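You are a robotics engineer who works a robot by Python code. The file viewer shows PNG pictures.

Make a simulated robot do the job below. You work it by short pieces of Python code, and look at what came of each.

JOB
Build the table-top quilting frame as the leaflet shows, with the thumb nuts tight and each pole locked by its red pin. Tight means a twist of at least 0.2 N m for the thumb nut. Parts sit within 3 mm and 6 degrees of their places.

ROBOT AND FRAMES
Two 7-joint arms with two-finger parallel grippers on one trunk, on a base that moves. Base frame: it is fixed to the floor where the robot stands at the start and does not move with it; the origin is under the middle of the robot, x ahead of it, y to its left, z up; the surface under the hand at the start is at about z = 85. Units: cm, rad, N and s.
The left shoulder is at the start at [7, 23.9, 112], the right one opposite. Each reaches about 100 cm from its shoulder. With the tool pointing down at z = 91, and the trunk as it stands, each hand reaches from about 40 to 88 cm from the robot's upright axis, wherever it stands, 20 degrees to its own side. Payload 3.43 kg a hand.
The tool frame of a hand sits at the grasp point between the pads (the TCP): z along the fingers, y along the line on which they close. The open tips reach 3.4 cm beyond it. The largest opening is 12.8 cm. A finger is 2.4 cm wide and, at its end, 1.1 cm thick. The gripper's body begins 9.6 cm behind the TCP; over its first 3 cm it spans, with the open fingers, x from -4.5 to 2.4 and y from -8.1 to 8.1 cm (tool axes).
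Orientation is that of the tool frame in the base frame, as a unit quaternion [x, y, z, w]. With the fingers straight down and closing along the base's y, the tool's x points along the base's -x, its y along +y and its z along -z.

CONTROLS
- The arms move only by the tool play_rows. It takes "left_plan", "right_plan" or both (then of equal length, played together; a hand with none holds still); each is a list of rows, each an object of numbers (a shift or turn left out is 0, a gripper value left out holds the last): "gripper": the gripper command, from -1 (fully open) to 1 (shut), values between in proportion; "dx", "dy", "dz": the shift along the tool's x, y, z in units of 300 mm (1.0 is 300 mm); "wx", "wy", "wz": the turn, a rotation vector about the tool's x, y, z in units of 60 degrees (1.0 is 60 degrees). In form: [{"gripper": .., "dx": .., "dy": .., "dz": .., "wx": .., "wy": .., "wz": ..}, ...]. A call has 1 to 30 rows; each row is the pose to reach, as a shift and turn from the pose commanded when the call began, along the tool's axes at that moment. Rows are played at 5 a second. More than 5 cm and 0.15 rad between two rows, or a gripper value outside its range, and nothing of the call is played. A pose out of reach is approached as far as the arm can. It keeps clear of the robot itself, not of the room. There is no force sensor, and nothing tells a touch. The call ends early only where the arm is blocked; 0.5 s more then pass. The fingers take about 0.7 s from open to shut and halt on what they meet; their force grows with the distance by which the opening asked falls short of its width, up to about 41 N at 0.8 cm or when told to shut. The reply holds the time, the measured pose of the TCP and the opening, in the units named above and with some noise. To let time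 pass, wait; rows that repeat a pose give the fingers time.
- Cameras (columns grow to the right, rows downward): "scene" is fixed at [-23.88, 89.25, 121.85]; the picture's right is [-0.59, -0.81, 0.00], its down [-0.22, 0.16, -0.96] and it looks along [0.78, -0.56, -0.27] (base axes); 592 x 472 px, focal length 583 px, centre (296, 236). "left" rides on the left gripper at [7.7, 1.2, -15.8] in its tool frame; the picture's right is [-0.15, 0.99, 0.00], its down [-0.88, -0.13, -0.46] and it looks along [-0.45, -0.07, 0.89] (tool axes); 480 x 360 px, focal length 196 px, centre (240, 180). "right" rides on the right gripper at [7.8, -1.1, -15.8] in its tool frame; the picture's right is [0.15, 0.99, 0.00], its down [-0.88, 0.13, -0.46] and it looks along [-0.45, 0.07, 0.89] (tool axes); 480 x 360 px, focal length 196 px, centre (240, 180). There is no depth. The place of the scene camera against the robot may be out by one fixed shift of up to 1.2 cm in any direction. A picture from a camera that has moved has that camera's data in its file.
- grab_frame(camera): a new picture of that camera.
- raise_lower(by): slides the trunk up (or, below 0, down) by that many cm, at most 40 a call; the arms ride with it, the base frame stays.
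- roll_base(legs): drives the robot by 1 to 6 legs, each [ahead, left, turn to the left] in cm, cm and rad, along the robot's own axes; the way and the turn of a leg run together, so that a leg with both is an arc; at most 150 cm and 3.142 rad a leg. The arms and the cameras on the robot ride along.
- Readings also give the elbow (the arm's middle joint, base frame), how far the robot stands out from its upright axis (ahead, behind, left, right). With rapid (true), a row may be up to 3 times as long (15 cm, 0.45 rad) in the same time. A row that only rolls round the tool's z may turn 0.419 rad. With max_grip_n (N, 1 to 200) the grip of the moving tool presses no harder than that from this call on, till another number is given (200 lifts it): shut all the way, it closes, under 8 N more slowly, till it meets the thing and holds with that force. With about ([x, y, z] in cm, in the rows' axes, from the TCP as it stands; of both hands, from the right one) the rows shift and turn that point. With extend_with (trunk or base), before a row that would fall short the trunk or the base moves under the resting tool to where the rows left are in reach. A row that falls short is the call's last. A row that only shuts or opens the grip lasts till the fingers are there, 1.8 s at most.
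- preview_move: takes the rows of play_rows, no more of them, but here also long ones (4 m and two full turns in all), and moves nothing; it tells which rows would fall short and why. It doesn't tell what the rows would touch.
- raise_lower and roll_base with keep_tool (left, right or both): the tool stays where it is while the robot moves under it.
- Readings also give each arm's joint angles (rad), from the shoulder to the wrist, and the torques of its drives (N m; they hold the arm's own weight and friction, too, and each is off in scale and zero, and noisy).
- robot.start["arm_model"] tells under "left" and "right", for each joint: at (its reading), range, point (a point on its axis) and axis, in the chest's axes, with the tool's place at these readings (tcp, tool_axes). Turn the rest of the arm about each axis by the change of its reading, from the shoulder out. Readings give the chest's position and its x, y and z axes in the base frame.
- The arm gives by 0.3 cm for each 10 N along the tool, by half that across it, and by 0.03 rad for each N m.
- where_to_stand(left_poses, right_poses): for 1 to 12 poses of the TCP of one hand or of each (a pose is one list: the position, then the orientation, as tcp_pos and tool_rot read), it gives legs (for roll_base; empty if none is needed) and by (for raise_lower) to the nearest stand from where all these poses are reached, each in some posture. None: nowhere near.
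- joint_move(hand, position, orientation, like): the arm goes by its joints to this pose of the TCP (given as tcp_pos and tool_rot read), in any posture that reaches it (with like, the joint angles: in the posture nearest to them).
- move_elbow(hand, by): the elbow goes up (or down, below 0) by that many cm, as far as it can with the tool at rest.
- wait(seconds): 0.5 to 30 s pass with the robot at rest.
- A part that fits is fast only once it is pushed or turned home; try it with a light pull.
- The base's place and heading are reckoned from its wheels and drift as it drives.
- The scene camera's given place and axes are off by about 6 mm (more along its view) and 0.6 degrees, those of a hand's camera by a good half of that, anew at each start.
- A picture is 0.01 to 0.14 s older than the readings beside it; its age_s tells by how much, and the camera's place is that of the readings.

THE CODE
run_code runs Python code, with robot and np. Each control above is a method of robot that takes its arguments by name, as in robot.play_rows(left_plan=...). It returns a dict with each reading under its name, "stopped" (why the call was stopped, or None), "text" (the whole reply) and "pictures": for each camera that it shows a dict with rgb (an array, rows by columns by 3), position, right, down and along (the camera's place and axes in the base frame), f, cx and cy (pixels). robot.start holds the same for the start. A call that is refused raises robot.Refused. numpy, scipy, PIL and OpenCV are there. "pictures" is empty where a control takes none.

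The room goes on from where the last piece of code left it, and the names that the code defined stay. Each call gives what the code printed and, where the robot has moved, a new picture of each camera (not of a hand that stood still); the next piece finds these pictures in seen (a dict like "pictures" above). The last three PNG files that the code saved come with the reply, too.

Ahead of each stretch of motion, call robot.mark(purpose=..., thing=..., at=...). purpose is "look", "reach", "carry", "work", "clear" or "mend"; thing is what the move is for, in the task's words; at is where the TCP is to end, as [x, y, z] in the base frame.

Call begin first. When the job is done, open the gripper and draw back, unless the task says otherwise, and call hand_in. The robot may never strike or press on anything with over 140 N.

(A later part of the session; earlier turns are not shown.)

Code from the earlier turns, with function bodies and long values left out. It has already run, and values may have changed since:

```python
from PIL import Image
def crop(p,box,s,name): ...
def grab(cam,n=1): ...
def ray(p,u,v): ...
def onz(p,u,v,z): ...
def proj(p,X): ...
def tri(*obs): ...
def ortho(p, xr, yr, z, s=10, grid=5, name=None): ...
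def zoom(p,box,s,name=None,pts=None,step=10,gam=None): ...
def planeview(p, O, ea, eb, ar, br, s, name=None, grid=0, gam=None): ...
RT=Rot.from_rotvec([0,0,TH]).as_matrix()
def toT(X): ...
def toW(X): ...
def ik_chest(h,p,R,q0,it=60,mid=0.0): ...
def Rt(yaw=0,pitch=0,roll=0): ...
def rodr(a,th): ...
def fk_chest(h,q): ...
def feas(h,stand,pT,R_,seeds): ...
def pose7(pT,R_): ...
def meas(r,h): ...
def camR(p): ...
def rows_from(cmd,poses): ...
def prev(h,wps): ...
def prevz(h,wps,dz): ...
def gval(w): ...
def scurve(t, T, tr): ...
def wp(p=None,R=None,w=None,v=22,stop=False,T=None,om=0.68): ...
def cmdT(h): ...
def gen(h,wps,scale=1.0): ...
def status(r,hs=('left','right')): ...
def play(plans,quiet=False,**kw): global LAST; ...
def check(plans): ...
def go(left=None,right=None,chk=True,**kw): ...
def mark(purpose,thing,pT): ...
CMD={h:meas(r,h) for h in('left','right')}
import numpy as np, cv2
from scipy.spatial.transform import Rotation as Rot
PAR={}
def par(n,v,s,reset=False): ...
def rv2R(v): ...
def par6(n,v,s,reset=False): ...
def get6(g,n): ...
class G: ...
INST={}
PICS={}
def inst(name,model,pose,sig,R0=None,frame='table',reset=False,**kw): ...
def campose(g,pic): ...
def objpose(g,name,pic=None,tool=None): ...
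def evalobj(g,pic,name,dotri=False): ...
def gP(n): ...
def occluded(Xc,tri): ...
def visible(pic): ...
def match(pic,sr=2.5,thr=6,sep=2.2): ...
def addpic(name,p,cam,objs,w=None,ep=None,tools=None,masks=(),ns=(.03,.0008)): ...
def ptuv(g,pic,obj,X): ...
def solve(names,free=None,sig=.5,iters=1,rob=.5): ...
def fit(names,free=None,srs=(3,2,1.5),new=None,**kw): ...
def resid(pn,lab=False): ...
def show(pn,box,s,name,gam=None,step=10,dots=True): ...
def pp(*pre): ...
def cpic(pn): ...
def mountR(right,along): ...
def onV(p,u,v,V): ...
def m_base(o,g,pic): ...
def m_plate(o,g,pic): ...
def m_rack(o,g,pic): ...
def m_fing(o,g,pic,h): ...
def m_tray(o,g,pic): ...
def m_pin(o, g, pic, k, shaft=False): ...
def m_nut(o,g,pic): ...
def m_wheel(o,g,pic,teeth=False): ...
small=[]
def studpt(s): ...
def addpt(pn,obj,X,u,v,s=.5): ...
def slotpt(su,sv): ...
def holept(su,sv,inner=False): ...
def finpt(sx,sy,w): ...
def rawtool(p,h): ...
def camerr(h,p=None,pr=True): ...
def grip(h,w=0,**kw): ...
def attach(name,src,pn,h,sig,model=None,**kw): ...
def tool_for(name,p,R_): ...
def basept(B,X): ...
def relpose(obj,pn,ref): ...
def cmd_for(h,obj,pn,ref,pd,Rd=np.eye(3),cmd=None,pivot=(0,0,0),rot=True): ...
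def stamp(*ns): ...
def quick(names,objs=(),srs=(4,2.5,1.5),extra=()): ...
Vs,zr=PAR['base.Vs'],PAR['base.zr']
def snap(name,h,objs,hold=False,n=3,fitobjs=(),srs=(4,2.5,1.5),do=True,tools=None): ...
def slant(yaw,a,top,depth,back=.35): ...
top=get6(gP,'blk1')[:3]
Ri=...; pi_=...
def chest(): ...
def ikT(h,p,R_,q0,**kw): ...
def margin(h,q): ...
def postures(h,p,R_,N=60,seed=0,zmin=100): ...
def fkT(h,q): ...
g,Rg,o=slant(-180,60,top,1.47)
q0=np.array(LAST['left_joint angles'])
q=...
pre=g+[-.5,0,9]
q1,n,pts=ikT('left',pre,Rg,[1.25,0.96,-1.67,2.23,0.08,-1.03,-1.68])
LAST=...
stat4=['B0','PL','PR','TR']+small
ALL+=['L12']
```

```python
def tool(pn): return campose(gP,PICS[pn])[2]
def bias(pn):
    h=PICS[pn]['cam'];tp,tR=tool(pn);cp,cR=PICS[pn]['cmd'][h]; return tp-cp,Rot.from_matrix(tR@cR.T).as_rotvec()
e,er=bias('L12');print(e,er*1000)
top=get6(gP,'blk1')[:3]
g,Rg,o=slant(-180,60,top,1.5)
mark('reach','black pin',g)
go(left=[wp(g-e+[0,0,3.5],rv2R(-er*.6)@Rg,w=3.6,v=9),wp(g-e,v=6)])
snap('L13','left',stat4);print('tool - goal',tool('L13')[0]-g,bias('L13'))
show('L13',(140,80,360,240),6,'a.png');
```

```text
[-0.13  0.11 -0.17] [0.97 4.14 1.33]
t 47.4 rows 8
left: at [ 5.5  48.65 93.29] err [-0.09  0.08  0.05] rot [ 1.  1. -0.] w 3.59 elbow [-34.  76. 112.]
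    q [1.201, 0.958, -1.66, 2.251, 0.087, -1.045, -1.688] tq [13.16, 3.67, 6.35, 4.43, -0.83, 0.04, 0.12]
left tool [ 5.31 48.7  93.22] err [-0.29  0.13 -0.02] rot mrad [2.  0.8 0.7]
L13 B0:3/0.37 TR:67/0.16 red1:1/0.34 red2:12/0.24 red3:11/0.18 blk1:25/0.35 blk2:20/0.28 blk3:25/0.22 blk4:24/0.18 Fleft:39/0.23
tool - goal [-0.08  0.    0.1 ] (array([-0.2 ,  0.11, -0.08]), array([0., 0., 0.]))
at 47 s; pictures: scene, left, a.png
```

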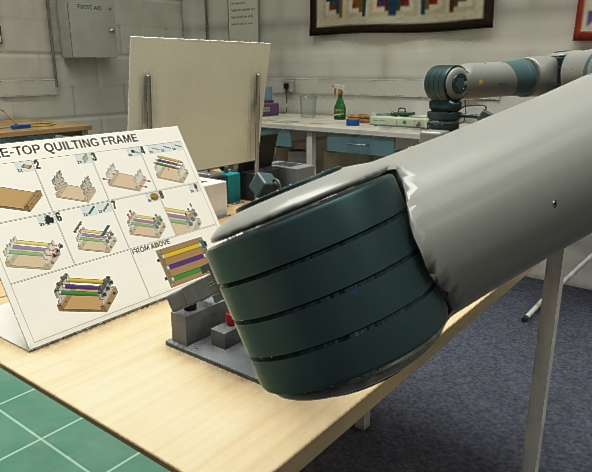

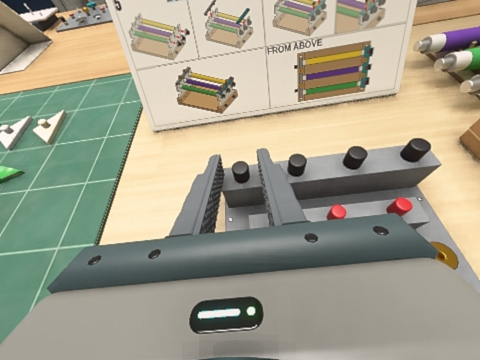

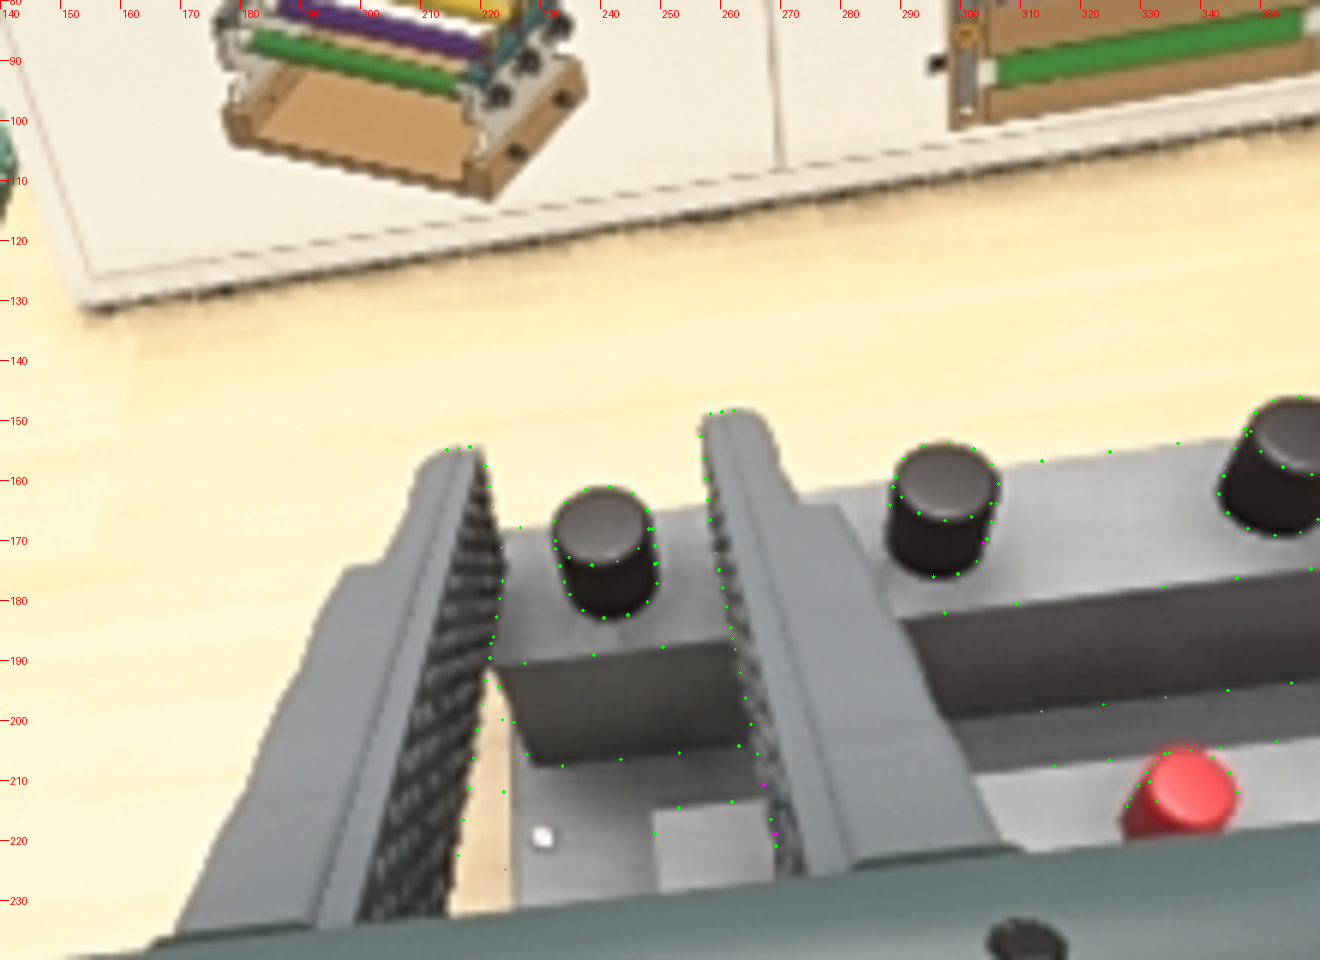

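```python
ALL+=['L13'];fit(ALL,new=['L13'],srs=(1.5,));pp('blk','he.left','n.L13')
def minrot(a,b):
    a=np.array(a,float)/np.linalg.norm(a);b=np.array(b,float)/np.linalg.norm(b);c=np.cross(a,b);s=np.linalg.norm(c)
    return np.eye(3) if s<1e-9 else rv2R(c/s*np.arctan2(s,a@b))
def inhand(name):
    v=get6(gP,name);return v[:3],rv2R(v[3:])@INST[name]['R0']
def tool_axis(name,pivot,pW,axW,Rnom):
    p,R_=inhand(name);tR=minrot(Rnom@R_[:,2],axW)@Rnom;return np.array(pW)-tR@(p+R_@np.array(pivot,float)),tR
grip('left',0,max_grip_n=200)
attach('K1','blk1','L13','left',[.05,.03,.05,.008,.02,.008],shaft=True);par('K1.y',0,.03,True);print(get6(gP,'K1'))
statK=[s for s in stat4 if s!='blk1']
pb,Rb=objpose(gP,'B0');Vo,hz=PAR['base.Vo'],PAR['base.hz']
tp,tR=tool_axis('K1',[0,0,-1.75],basept('B0',[-6,Vo+5.5,hz]),Rb[:,1],Rt(-90,30));print(tp)
e,er=bias('L13');c=cmdT('left')[0]
mark('carry','black pin',tp-[0,5.5,0])
go(left=[wp(c+[0,0,6.5],v=9),wp(tp-e+[0,1.5,9],tR,v=20),wp(tp-e,v=9)])
snap('L14','left',statK+['K1'],True,do=False)
show('L14',(140,80,360,240),6,'a.png');
```

```text
blk r=0.855(0.003) h=1.737(0.015) sr=0.350(0.000) sl=4.000(0.000)
he.left x=-0.153(0.034) y=-0.095(0.019) z=0.057(0.048) a=-0.0002(0.001) b=-0.0002(0.001) c=-0.0048(0.001)
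n.L13 x=0.049(0.034) y=-0.020(0.025) z=-0.041(0.033) a=0.0004(0.001) b=-0.0003(0.001) c=0.0011(0.001)
t 48.0 rows 1
left: at [ 5.58 48.68 93.28] err [-0.01  0.11  0.04] rot [2. 1. 1.] w 1.58 elbow [-34.  76. 112.]
    q [1.203, 0.958, -1.66, 2.25, 0.091, -1.044, -1.689] tq [13.79, 4.8, 6.55, 4.5, -0.66, 0.03, 0.05]
[-0.13  0.    2.48  0.    0.    0.  ]
[-5.7  28.18 90.75]
t 53.7 rows 26
left: at [-5.43 28.07 90.69] err [ 0.04  0.01 -0.13] rot [ 4.  0. -2.] w 1.57 elbow [-24.  68. 107.]
    q [1.114, 0.632, -1.29, 2.089, 1.485, -1.285, -0.489] tq [15.42, 2.72, 6.56, 4.67, 0.45, 0.39, 0.05]
left tool [-5.57 27.95 90.85] err [-0.11 -0.12  0.03] rot mrad [ 3.4  0.5 -3.5]
at 54 s; pictures: scene, left, a.png
```

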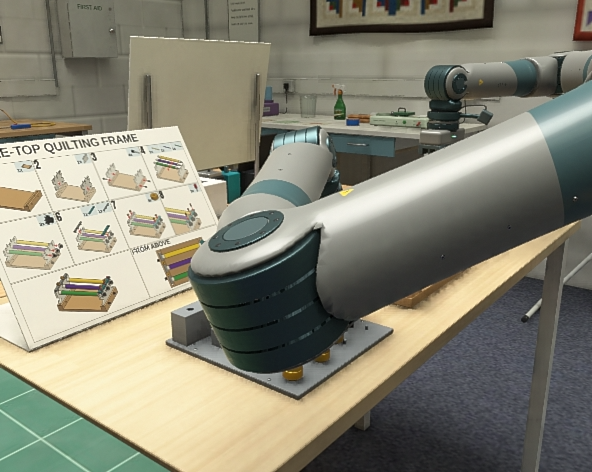

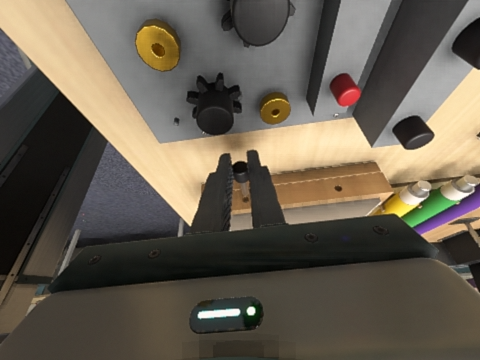

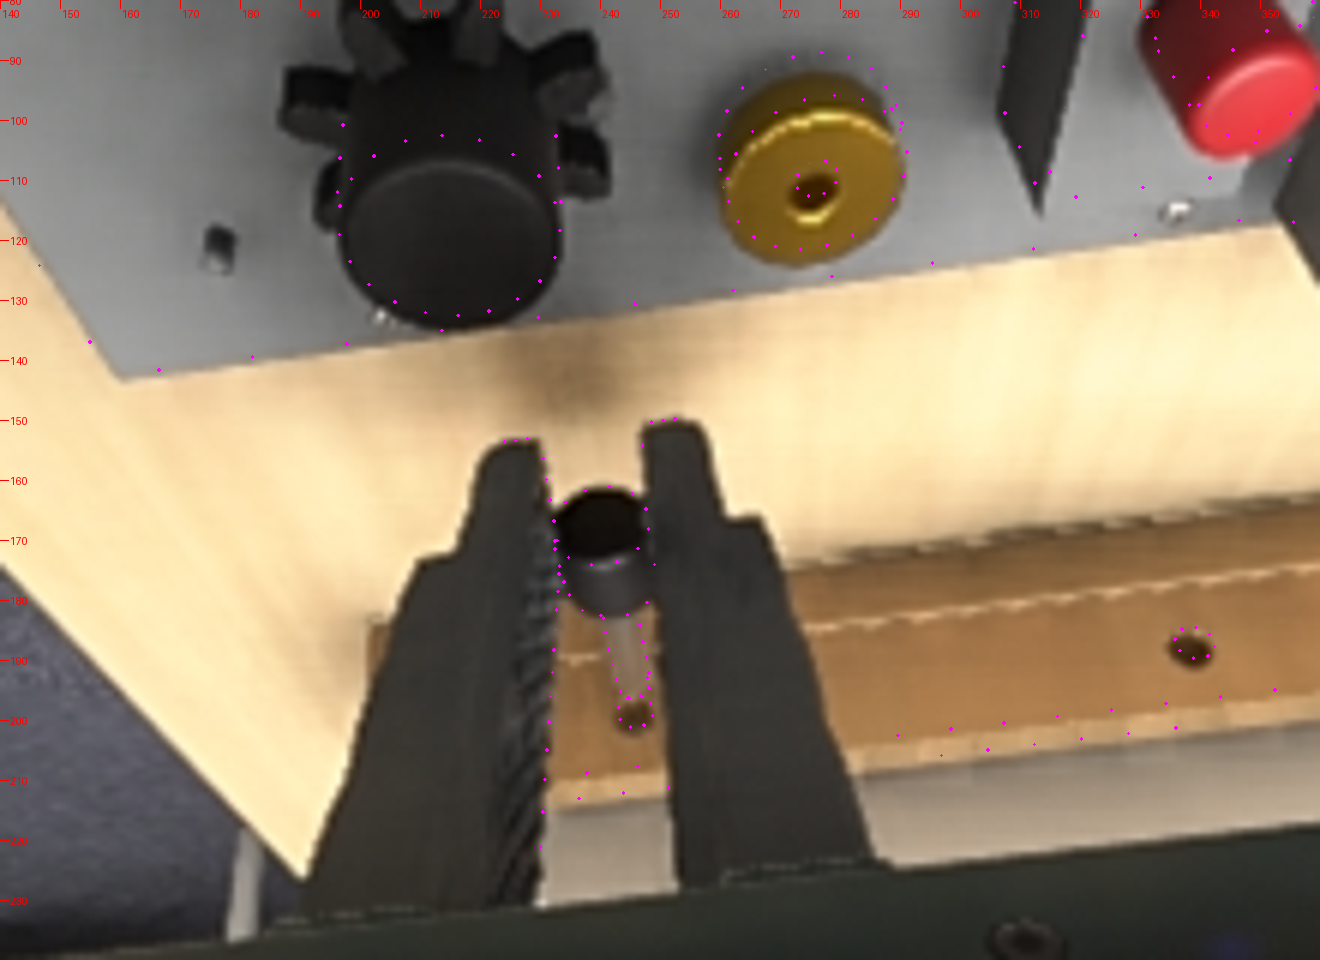

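```python
quick(['L14'],srs=(5,3,2));pp('n.L14')
ALL+=['L14'];fit(ALL,new=['L14'],srs=(2,1.5));resid('L14');pp('K1','blk','he.left','n.L14','base')
def pinrel(obj,pn,B,hole,L):
    p,R_=relpose(obj,pn,B);print('tip-hole',p-R_[:,2]*L-hole,'axis',np.round(R_[:,2]*1000));return p-R_[:,2]*L-hole
pinrel('K1','L14','B0',[-6,PAR['base.Vo'],PAR['base.hz']],PAR['blk.h']+PAR['blk.sl'])
show('L14',(210,140,280,220),14,'a.png',gam=.7);zoom(L14,(210,140,280,220),14,'b.png',gam=.7);
```

```text
L14 B0:45/0.15 PL:2/0.50 TR:66/0.21 nut3:31/0.52 nut4:40/0.28 wh2:12/0.43 wh3:23/0.51 red3:23/0.50 blk3:6/1.28 blk4:24/0.30 K1:29/0.28
n.L14 x=0.050(0.007) y=0.198(0.009) z=-0.090(0.012) a=-0.0009(0.001) b=0.0021(0.001) c=0.0009(0.001)
L14 B0:50/0.10 PL:2/0.49 TR:66/0.18 nut3:30/0.45 nut4:39/0.26 wh2:12/0.28 wh3:23/0.46 red3:23/0.36 blk3:6/0.75 blk4:24/0.26 K1:31/0.22
K1 x=-0.110(0.033) y=0.000(0.021) z=2.489(0.047) a=-0.0027(0.008) b=-0.0027(0.018) c=-0.0047(0.007)
blk r=0.858(0.003) h=1.742(0.014) sr=0.461(0.035) sl=4.020(0.226)
he.left x=-0.094(0.029) y=-0.092(0.018) z=-0.010(0.040) a=0.0002(0.001) b=-0.0008(0.001) c=-0.0053(0.001)
n.L14 x=0.018(0.024) y=0.116(0.032) z=-0.053(0.028) a=-0.0007(0.001) b=0.0018(0.001) c=0.0007(0.001)
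base L=12.119(0.008) Vo=19.177(0.011) Ls=11.026(0.011) Vs=17.316(0.009) sw=0.583(0.004) zb=1.815(0.059) zr=4.875(0.058) hU=5.995(0.014) hz=3.549(0.060) hr=0.390(0.010)
tip-hole [ 0.18  1.4  -0.04] axis [  -2. 1000.    0.]
at 54 s; pictures: a.png, b.png
```

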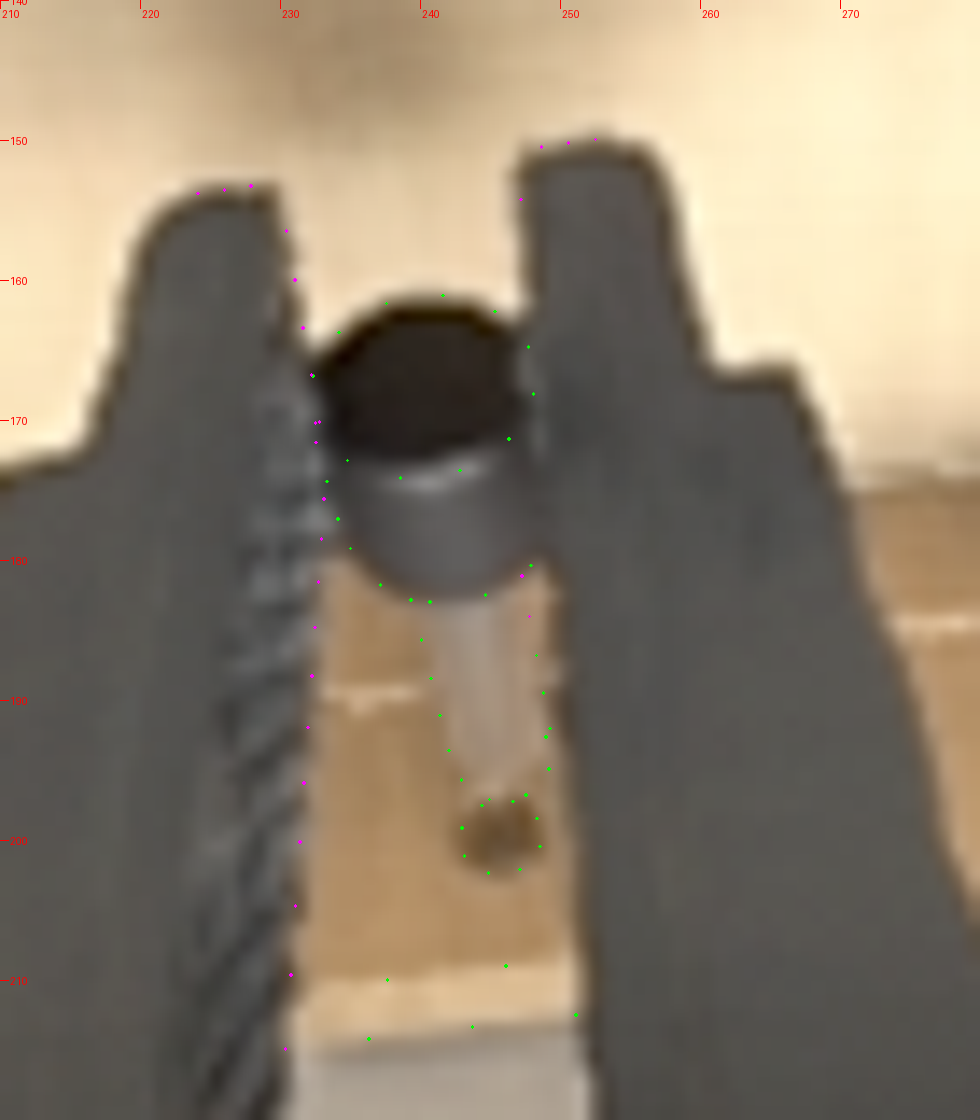

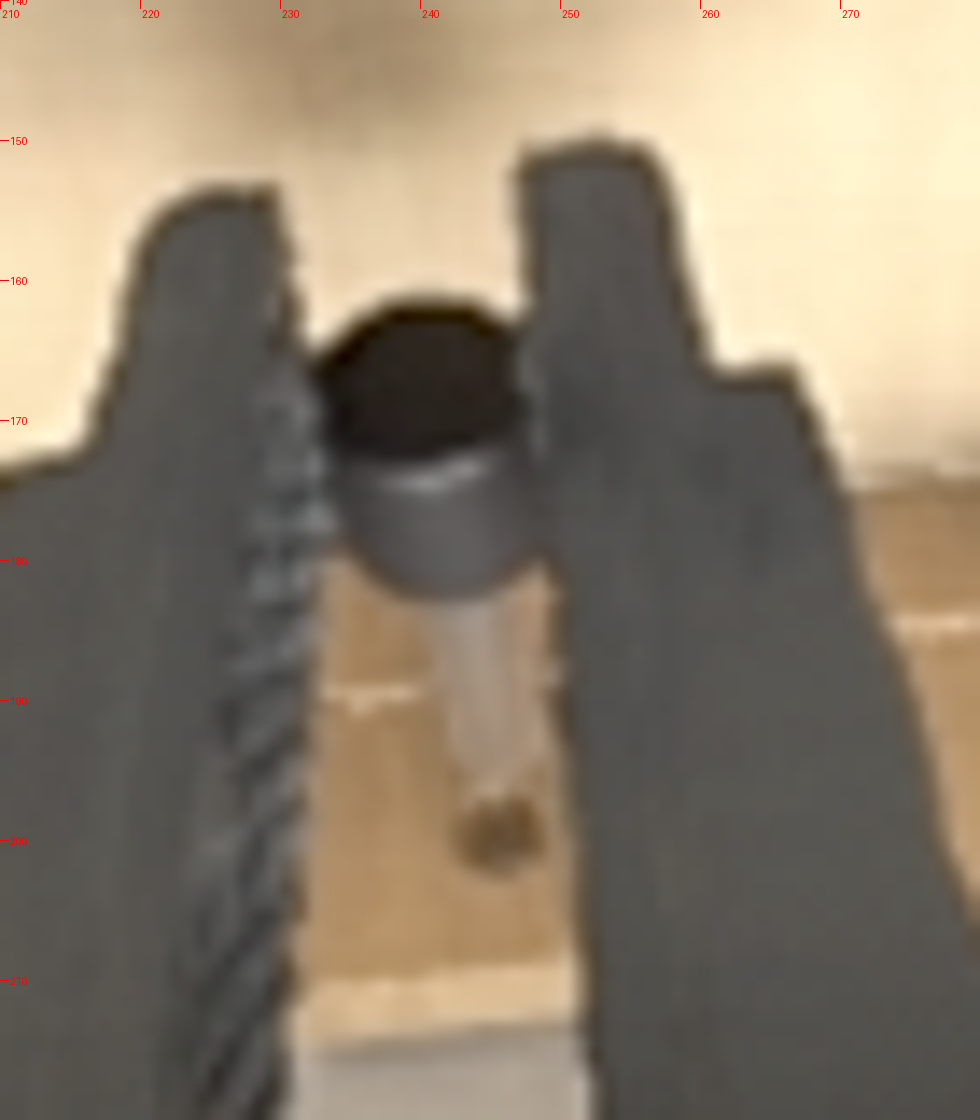

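```python
par('blk.sr',.39,.01,True);par('blk.sl',4.0,.05,True)
def cmd_axis(h,obj,pn,ref,pivot,pd,axd,krot=1.0):
    p,R_=relpose(obj,pn,ref); D=minrot(R_[:,2],axd); D=rv2R(Rot.from_matrix(D).as_rotvec()*krot)
    return cmd_for(h,obj,pn,ref,pd,D@R_,pivot=pivot)
quick(['L14'],['K1'],srs=(1.5,))
Lp=PAR['blk.h']+4.0;Vo,hz=PAR['base.Vo'],PAR['base.hz']
pinrel('K1','L14','B0',[-6,Vo,hz],Lp)
p1,R1_=cmd_axis('left','K1','L14','B0',[0,0,-Lp],[-6,Vo+.4,hz],[0,1,0],0)
p2,_=cmd_axis('left','K1','L14','B0',[0,0,-Lp],[-6,Vo-.5,hz],[0,1,0],0)
mark('work','black pin',p2-[0,3.5,0])
go(left=[wp(p1,R1_,v=2.5),wp(p2,v=2)])
snap('L15','left',statK+['K1'],True,fitobjs=['K1']);pp('K1','n.L15')
pinrel('K1','L15','B0',[-6,Vo,hz],Lp);print(bias('L14'),bias('L15'))
show('L15',(210,140,280,220),14,'a.png',gam=.7);
```

```text
L14 B0:49/0.11 PL:2/0.48 TR:66/0.18 nut3:30/0.45 nut4:39/0.26 wh2:12/0.29 wh3:23/0.46 red3:23/0.36 blk3:6/0.76 blk4:24/0.26 K1:29/0.17
tip-hole [0.17 1.42 0.  ] axis [  -1. 1000.   -7.]
t 55.3 rows 7
left: at [-5.68 26.12 90.84] err [-0.06 -0.02  0.02] rot [ 9.  1. -2.] w 1.57 elbow [-23.  67. 106.]
    q [1.115, 0.592, -1.3, 2.098, 1.459, -1.29, -0.436] tq [15.87, 0.84, 7.05, 5.15, 0.66, 0.55, 0.06]
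left tool [-5.74 25.99 90.84] err [-0.11 -0.16  0.03] rot mrad [ 6.5  3.6 -1.9]
L15 B0:48/0.26 PL:4/0.50 TR:56/0.14 nut3:18/0.82 nut4:42/0.27 wh3:20/0.39 red3:22/0.70 blk4:22/0.42 K1:25/0.14
K1 x=-0.106(0.030) y=-0.003(0.020) z=2.491(0.046) a=-0.0015(0.008) b=-0.0034(0.018) c=-0.0026(0.007)
n.L15 x=0.007(0.008) y=0.125(0.010) z=-0.028(0.013) a=-0.0014(0.001) b=0.0004(0.001) c=-0.0013(0.001)
tip-hole [-0.03 -0.52 -0.04] axis [   0. 1000.    2.]
(array([-0.09, -0.  , -0.02]), array([ 0.,  0., -0.])) (array([-0.11, -0.03,  0.  ]), array([ 0.01,  0.  , -0.  ]))
at 55 s; pictures: scene, left, a.png
```

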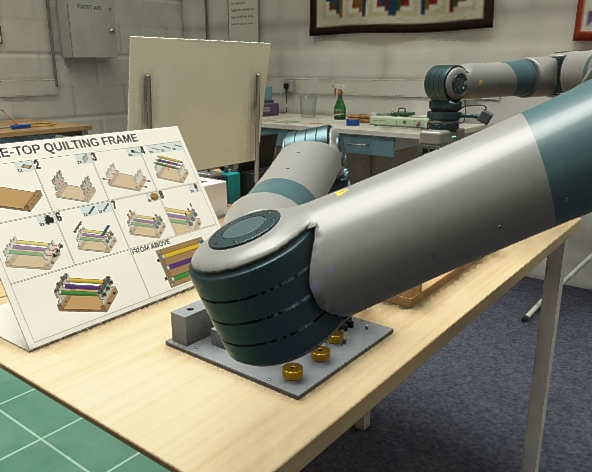

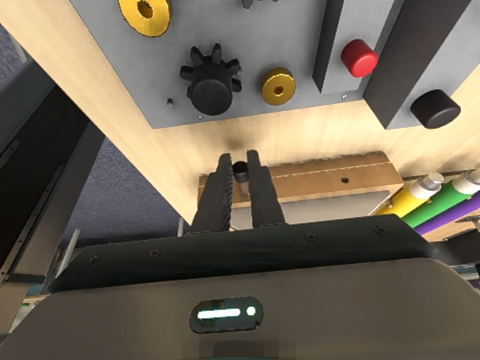

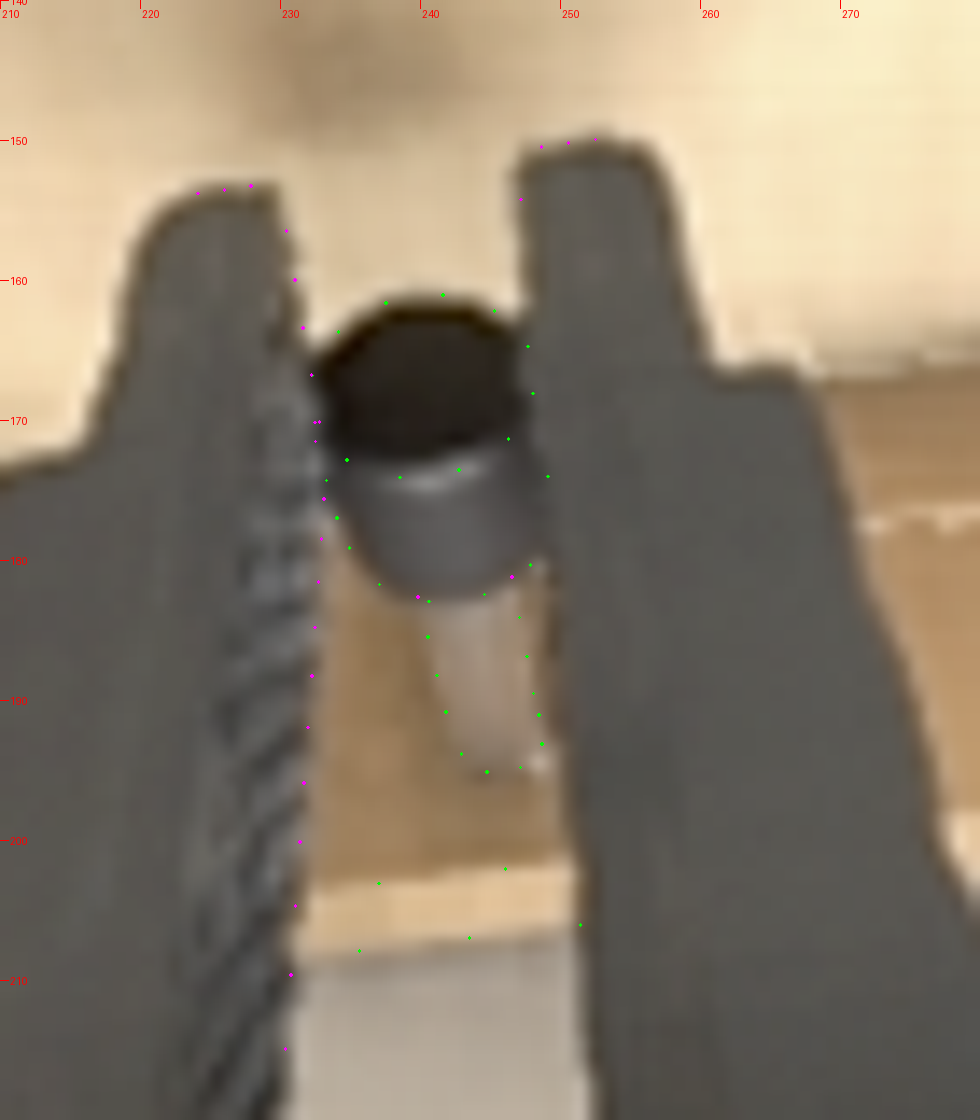

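```python
ALL+=['L15']
p2,_=cmd_axis('left','K1','L15','B0',[0,0,-Lp],[-6,Vo-1.95,hz],[0,1,0],0)
go(left=[wp(p2,v=2.5)])
snap('L16','left',statK+['K1'],True,fitobjs=['K1']);pp('K1','n.L16')
d=pinrel('K1','L16','B0',[-6,Vo,hz],Lp);print(bias('L16'))
if d[1]<-1.75:
    p2,_=cmd_axis('left','K1','L16','B0',[0,0,-Lp],[-6,Vo-4.1,hz],[0,1,0],0)
    go(left=[wp(p2,v=2.5)])
    snap('L17','left',statK+['K1'],True,fitobjs=['K1']);pp('K1','n.L17')
    d=pinrel('K1','L17','B0',[-6,Vo,hz],Lp);print(bias('L17'))
    show('L17',(160,120,400,230),6,'a.png',gam=.7)
status(LAST)
```

```text
t 56.9 rows 5
left: at [-5.66 24.61 90.79] err [-0.07 -0.1  -0.06] rot [ 6.  1. -4.] w 1.57 elbow [-22.  66. 106.]
    q [1.115, 0.559, -1.306, 2.1, 1.438, -1.29, -0.401] tq [17.04, -0.11, 7.87, 5.41, 0.82, 1.2, 0.07]
left tool [-5.73 24.61 90.91] err [-0.14 -0.1   0.06] rot mrad [ 4.2  3.2 -1. ]
L16 B0:50/0.19 PL:6/0.60 TR:47/0.26 nut3:2/0.17 nut4:38/0.49 wh3:22/0.28 red3:21/0.75 blk4:20/0.56 K1:23/0.09
K1 x=-0.106(0.030) y=-0.002(0.020) z=2.494(0.047) a=-0.0007(0.008) b=-0.0029(0.019) c=-0.0012(0.007)
n.L16 x=-0.009(0.008) y=0.030(0.009) z=-0.084(0.013) a=-0.0016(0.001) b=0.0008(0.001) c=-0.0007(0.001)
tip-hole [-0.04 -1.99 -0.02] axis [   0. 1000.   -0.]
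(array([-0.15, -0.07, -0.03]), array([ 0.,  0., -0.]))
t 58.4 rows 6
left: at [-5.45 22.64 90.79] err [ 0.07  0.04 -0.08] rot [ 4.  0. -2.] w 1.57 elbow [-21.  64. 106.]
    q [1.117, 0.515, -1.314, 2.096, 1.412, -1.292, -0.361] tq [16.46, -0.89, 8.28, 5.96, 0.75, 1.21, 0.09]
left tool [-5.68 22.57 90.83] err [-0.15 -0.03 -0.04] rot mrad [ 2.4 -0.5 -1.3]
L17 B0:48/0.21 PL:6/0.41 TR:34/0.24 nut4:28/0.49 wh3:17/0.44 blk4:9/1.03 K1:18/0.12
K1 x=-0.102(0.036) y=-0.009(0.022) z=2.495(0.047) a=0.0000(0.008) b=-0.0026(0.019) c=0.0001(0.008)
n.L17 x=0.042(0.009) y=0.038(0.009) z=-0.034(0.013) a=-0.0014(0.001) b=0.0011(0.001) c=0.0006(0.001)
tip-hole [ 0.04 -4.03 -0.04] axis [   1. 1000.   -2.]
(array([-0.11,  0.01, -0.07]), array([ 0.,  0., -0.]))
left: at [-5.45 22.64 90.79] err [ 0.07  0.04 -0.08] rot [ 4.  0. -2.] w 1.57 elbow [-21.  64. 106.]
    q [1.117, 0.515, -1.314, 2.096, 1.412, -1.292, -0.361] tq [16.46, -0.89, 8.28, 5.96, 0.75, 1.21, 0.09]
right: at [  0.7  -16.99  95.73] err [-0.16 -0.16  0.3 ] rot [ 2. -8.  3.] w 1.21 elbow [-15. -47. 121.]
    q [1.442, 1.433, -1.508, 2.33, -1.63, 1.527, -1.969] tq [7.92, 3.09, 11.21, 2.85, -0.08, -0.27, 0.37]
at 58 s; pictures: scene, left, a.png
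```

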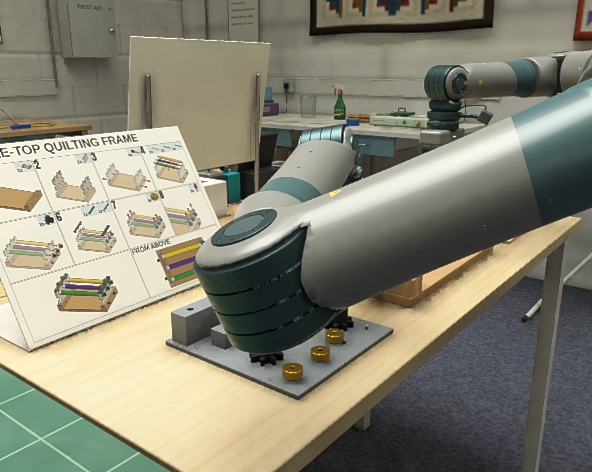

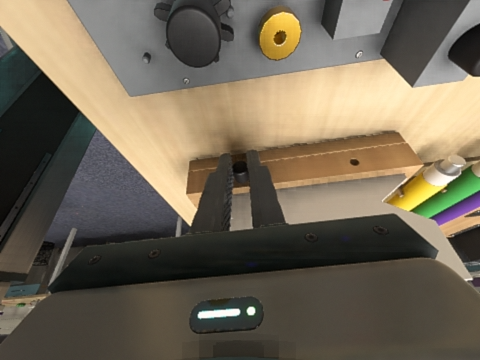

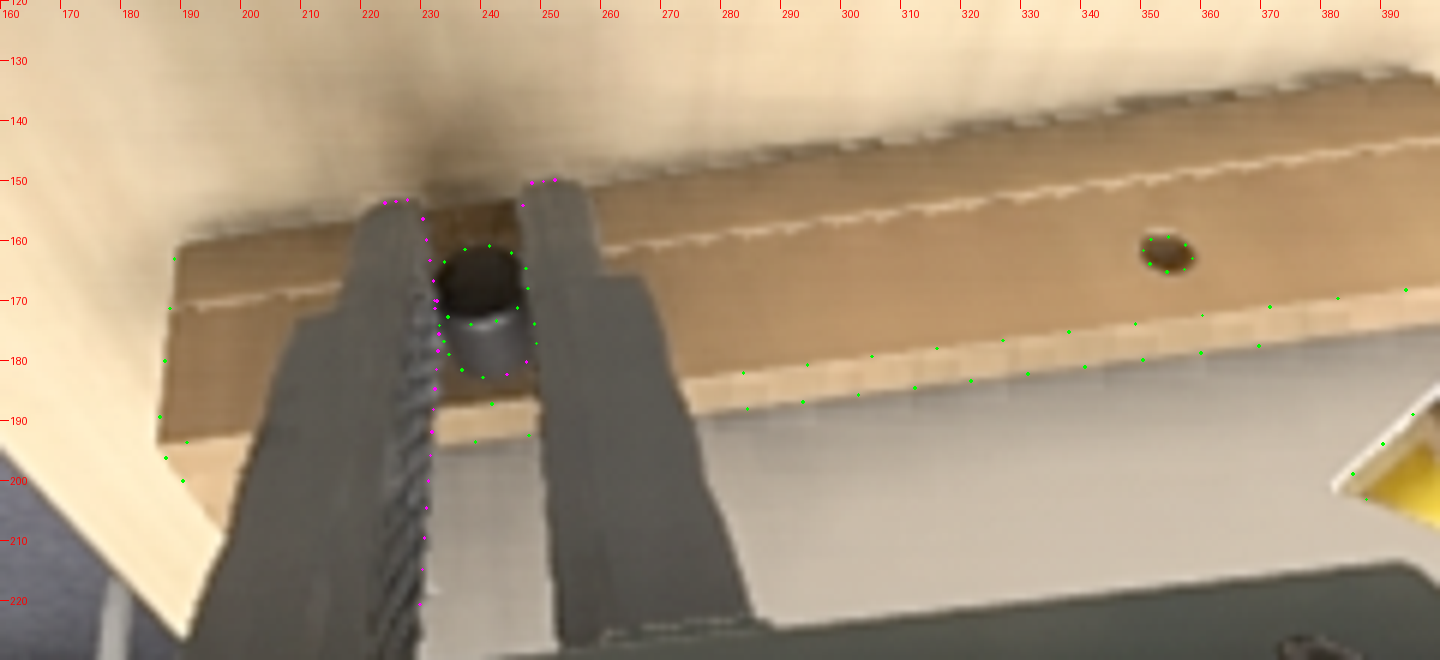

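```python
c=cmdT('left')[0]
go(left=[wp(c-Rb[:,1]*.25,T=.3)],chk=False)
snap('L18','left',statK+['K1'],True,fitobjs=['K1']);d=pinrel('K1','L18','B0',[-6,Vo,hz],Lp);print(bias('L18'))
go(left=[wp(c+Rb[:,1]*.25,T=.3)],chk=False)
snap('L19','left',statK+['K1'],True,fitobjs=['K1']);d=pinrel('K1','L19','B0',[-6,Vo,hz],Lp);print(bias('L19'))
def shift(a,b,box):
    A_=cv2.cvtColor(a['rgb'],cv2.COLOR_RGB2GRAY).astype(np.float32);B_=cv2.cvtColor(b['rgb'],cv2.COLOR_RGB2GRAY).astype(np.float32)
    x0,y0,x1,y1=box;Wm=np.array([[1,0,x0],[0,1,y0]],np.float32)
    cc,Wm=cv2.findTransformECC(A_[y0:y1,x0:x1].copy(),B_,Wm,cv2.MOTION_TRANSLATION,(3,100,1e-6),None,1)
    return np.round(Wm[:,2]-[x0,y0],2),round(cc,3)
for b in(L18,L19): print('rail',shift(L17,b,(330,135,400,185)),'tray',shift(L17,b,(255,10,310,65)))
```

```text
t 59.2 rows 3
left: at [-5.57 22.6  90.85] err [-0.05  0.25 -0.02] rot [2. 0. 1.] w 1.57 elbow [-21.  64. 105.]
    q [1.117, 0.511, -1.316, 2.098, 1.41, -1.293, -0.356] tq [16.71, -2.34, 7.96, 6.52, 1.1, 1.42, 0.1]
left tool [-5.75 22.48 90.99] err [-0.22  0.12  0.12] rot mrad [3.1 0.3 0.4]
L18 B0:47/0.20 PL:7/0.42 TR:37/0.20 nut4:28/0.50 wh3:19/0.51 blk4:7/0.83 K1:13/0.11
tip-hole [ 0.02 -4.12 -0.02] axis [  -1. 1000.   -1.]
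(array([-0.15,  0.16, -0.05]), array([0., 0., 0.]))
t 60.2 rows 3
left: at [-5.63 22.77 90.78] err [-0.11 -0.08 -0.09] rot [ 2. -1. -1.] w 1.57 elbow [-21.  64. 105.]
    q [1.115, 0.52, -1.312, 2.098, 1.415, -1.29, -0.367] tq [16.89, 1.22, 8.35, 4.46, 0.64, 0.63, 0.04]
left tool [-5.63 22.68 90.88] err [-0.1  -0.18  0.01] rot mrad [ 0.9 -0.2 -1.4]
L19 B0:49/0.19 PL:7/0.39 TR:36/0.21 nut4:30/0.46 wh3:20/0.59 red3:2/0.45 blk4:8/0.53 K1:18/0.13
tip-hole [ 0.   -3.89 -0.03] axis [   1. 1000.   -4.]
(array([-0.15, -0.1 , -0.08]), array([-0.,  0., -0.]))
rail (array([ 0.75, -0.58]), 0.956) tray (array([ 0.67, -1.98]), 0.964)
rail (array([-0.02,  0.72]), 0.951) tray (array([0.62, 2.98]), 0.968)
at 60 s; pictures: scene
```

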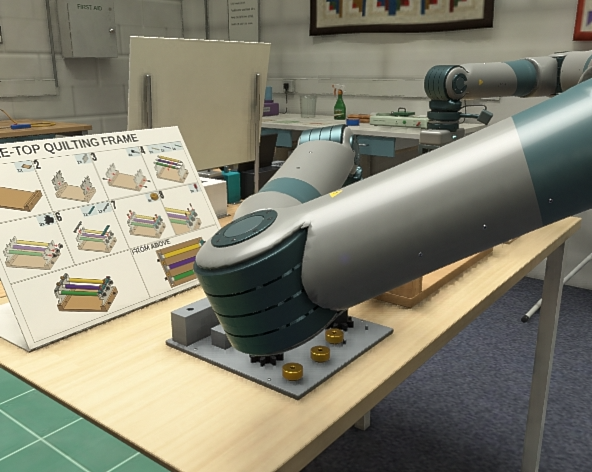

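```python
for a,b in((L16,L17),(L17,L18),(L17,L19)): print('head',shift(a,b,(235,164,246,179)),'finger',shift(a,b,(205,165,230,200)))
ims=[zoom(x,(220,145,262,200),11,gam=.6) for x in(L16,L17,L18,L19)]
def hcat(ims,name):
    o=Image.new('RGB',(sum(i.width for i in ims),max(i.height for i in ims)));x=0
    for i in ims: o.paste(i,(x,0));x+=i.width
    o.save(name)
hcat(ims,'a.png')
for x in(L15,L16,L17,L18,L19): print(x['rgb'][158:192,238:244].mean((1,2)).round().astype(int))
```

```text
head (array([-0.06, -0.03]), 0.998) finger (array([-0.9 ,  2.28]), 0.867)
head (array([0.03, 0.04]), 0.999) finger (array([-0.  , -0.31]), 0.965)
head (array([0.08, 0.02]), 0.999) finger (array([-0.25,  0.57]), 0.952)
[176 178 161  72  12  18  18  17  17  15  14  14  13  12  27  68  85  61  56  57  56  56  55  52  57  87  93  91  90  89  88  85  83  83]
[148 146 132  57  12  18  18  18  17  15  13  13  13  12  26  68  87  61  54  56  56  55  54  52  56  79  84  79  75  72  71  69  73  76]
[ 30  35  36  22  18  18  17  16  15  14  12  12  11   9  25  64  81  57  50  50  49  48  48  45  44  46  48  46  57 108 142 141 139 141]
[ 29  35  36  22  18  18  17  16  15  13  12  11  11   8  24  64  82  58  52  51  50  49  48  46  45  45  45  42  74 140 137 134 136 136]
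[ 30  34  35  22  18  18  16  16  15  13  12  11  11   9  24  63  80  57  51  51  49  49  48  47  46  47  46  46  44  61 120 138 130 129]
at 60 s; pictures: a.png
```

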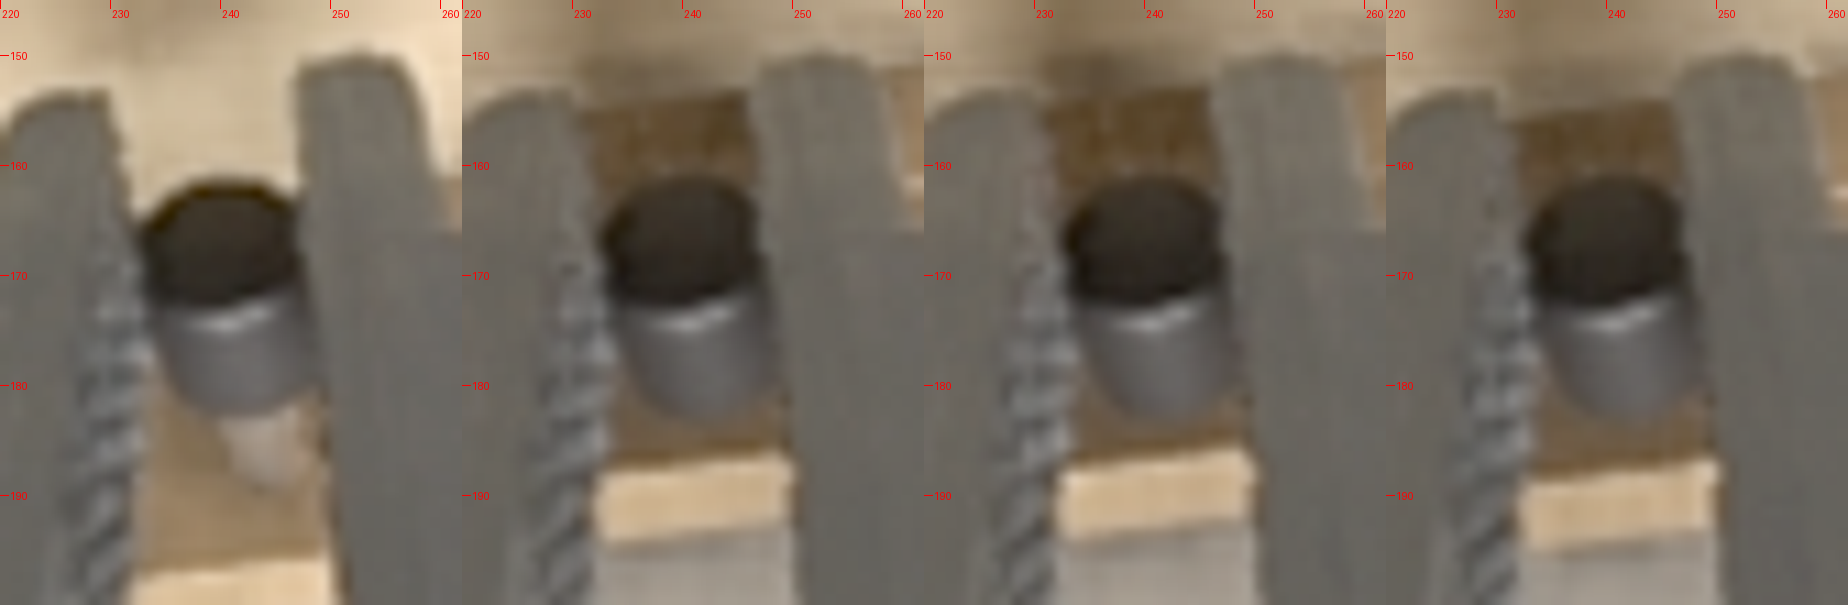

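```python
go(left=[wp(c-Rb[:,1]*.6,T=.5)],chk=False)
snap('L20','left',statK+['K1'],True,fitobjs=['K1']);d=pinrel('K1','L20','B0',[-6,Vo,hz],Lp);print(bias('L20'))
print('rail',shift(L17,L20,(330,135,400,185)),'tray',shift(L17,L20,(255,10,310,65)),'head',shift(L17,L20,(235,164,246,179)))
print(L20['rgb'][158:192,238:244].mean((1,2)).round().astype(int))
status(LAST)
snap('R20','right',['B0','PL','PR','RK'],True); print('base in right cam',shift(R11,R20,(400,150,478,235)),'rack',shift(R11,R20,(15,25,160,140)))
```

```text
t 61.4 rows 5
left: at [-5.41 22.55 90.76] err [ 0.11  0.55 -0.11] rot [ 7.  0. -1.] w 1.57 elbow [-20.  64. 106.]
    q [1.119, 0.506, -1.316, 2.096, 1.408, -1.299, -0.351] tq [16.38, -6.17, 8.31, 6.55, 1.26, 2.95, 0.12]
left tool [-5.67 22.53 90.93] err [-0.15  0.53  0.06] rot mrad [8.  1.4 0.9]
L20 B0:47/0.21 PL:6/0.45 TR:37/0.29 nut4:30/0.54 wh3:20/0.46 blk4:7/0.79 K1:13/0.19
tip-hole [ 0.03 -4.13 -0.04] axis [  -1. 1000.    3.]
(array([-0.13,  0.5 , -0.04]), array([0.01, 0.  , 0.  ]))
rail (array([ 0.35, -0.4 ]), 0.958) tray (array([ 0.29, -2.07]), 0.96) head (array([0.01, 0.  ]), 0.999)
[ 30  36  37  23  19  19  17  16  15  14  13  13  12  10  25  67  84  60  53  53  51  50  49  47  45  47  47  44  76 142 139 137 139 138]
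left: at [-5.41 22.55 90.76] err [ 0.11  0.55 -0.11] rot [ 7.  0. -1.] w 1.57 elbow [-20.  64. 106.]
    q [1.119, 0.506, -1.316, 2.096, 1.408, -1.299, -0.351] tq [16.38, -6.17, 8.31, 6.55, 1.26, 2.95, 0.12]
right: at [  0.72 -16.94  95.73] err [-0.15 -0.11  0.3 ] rot [-4. -9.  5.] w 1.21 elbow [-15. -47. 121.]
    q [1.442, 1.433, -1.51, 2.33, -1.632, 1.531, -1.967] tq [7.81, 2.31, 11.45, 2.57, 0.15, -0.51, 0.14]
right tool [  0.77 -16.84  95.74] err [-0.09 -0.01  0.31] rot mrad [-2.3 -8.8  2.9]
R20 B0:90/0.18 PL:1/0.33 PR:52/0.43
base in right cam (array([1.42, 1.17]), 0.999) rack (array([ 0.75, -0.25]), 0.989)
at 61 s; pictures: scene
```

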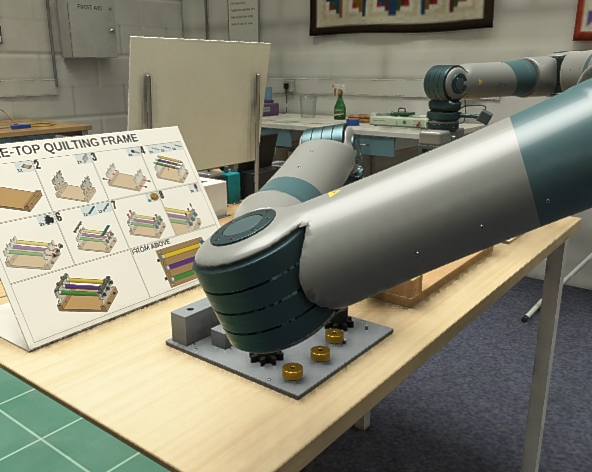

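```python
ALL+=['L16','L17']
c,cR=cmdT('left')
inst('KL1','pin',[-6,Vo+1.7,hz,0,0,0],[.05,.3,.05,0,0,0],R0=minrot([0,0,1],[0,1,0]),frame='B0',k='blk')
mark('clear','black pin',c+[0,3,5])
go(left=[wp(c+[0,.5,0],w=3.6,T=.3,stop=True),wp(c+[0,2.5,4],v=12)],chk=False,quiet=True)
snap('L21','left',statK+['KL1'],fitobjs=['KL1']);pp('KL1')
ALL+=['L21'];fit(ALL,new=['L21'],srs=(1.5,));pp('KL1','blk2','he.left','base','blk')
top=get6(gP,'blk2')[:3]
g,Rg,o=slant(-180,60,top,1.5)
e,er=bias('L13')
mark('reach','black pin',g)
go(left=[wp(c+[2,6,9],Rt(-100,22),v=18),wp(g-e+[-.5,0,6],rv2R(-er)@Rg,v=20),wp(g-e,v=7)])
snap('L22','left',statK);print('tool - goal',tool('L22')[0]-g,bias('L22'))
show('L21',(160,120,400,230),6,'a.png',gam=.7);
```

```text
left tool [-5.67 24.59 94.87] err [-0.15  0.08 -0.  ] rot mrad [-2.   3.1 -0.5]
L21 B0:47/0.23 PL:15/0.36 TR:44/0.17 nut4:38/0.45 wh3:19/0.46 red3:9/0.48 blk4:23/0.59 KL1:24/0.14 Fleft:39/0.41
KL1 x=-6.035(0.023) y=21.046(0.080) z=3.549(0.049) a=0.0000(0.000) b=0.0000(0.000) c=0.0000(0.000)
KL1 x=-6.039(0.024) y=21.031(0.098) z=3.549(0.049) a=0.0000(0.000) b=0.0000(0.000) c=0.0000(0.000)
blk2 x=7.372(0.021) y=42.860(0.021) z=91.932(0.031) a=0.0000(0.000) b=0.0000(0.000) c=0.0000(0.000)
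he.left x=-0.060(0.024) y=-0.083(0.015) z=-0.010(0.032) a=0.0007(0.001) b=-0.0019(0.001) c=-0.0055(0.001)
base L=12.122(0.008) Vo=19.177(0.010) Ls=11.027(0.011) Vs=17.317(0.008) sw=0.585(0.004) zb=1.797(0.057) zr=4.857(0.055) hU=5.993(0.012) hz=3.532(0.057) hr=0.396(0.009)
blk r=0.861(0.003) h=1.754(0.012) sr=0.394(0.009) sl=4.002(0.049)
t 68.0 rows 22
left: at [ 5.43 42.85 93.04] err [-0.2   0.08 -0.18] rot [-5.  3. -6.] w 3.6 elbow [-29.  73. 112.]
    q [1.281, 0.819, -1.782, 2.288, 0.059, -1.197, -1.571] tq [13.91, 3.0, 5.83, 4.51, -0.91, -0.09, 0.09]
left tool [ 5.38 42.82 93.04] err [-0.25  0.05 -0.19] rot mrad [-3.   2.8 -2.6]
L22 B0:26/0.29 PL:4/0.61 TR:52/0.12 red1:8/0.20 red2:2/0.46 red3:12/0.17 blk2:25/0.23 blk3:20/0.16 blk4:25/0.14 Fleft:37/0.42
tool - goal [-0.04 -0.   -0.14] (array([-0.3 ,  0.09, -0.19]), array([-0.,  0., -0.]))
at 68 s; pictures: scene, left, a.png
```

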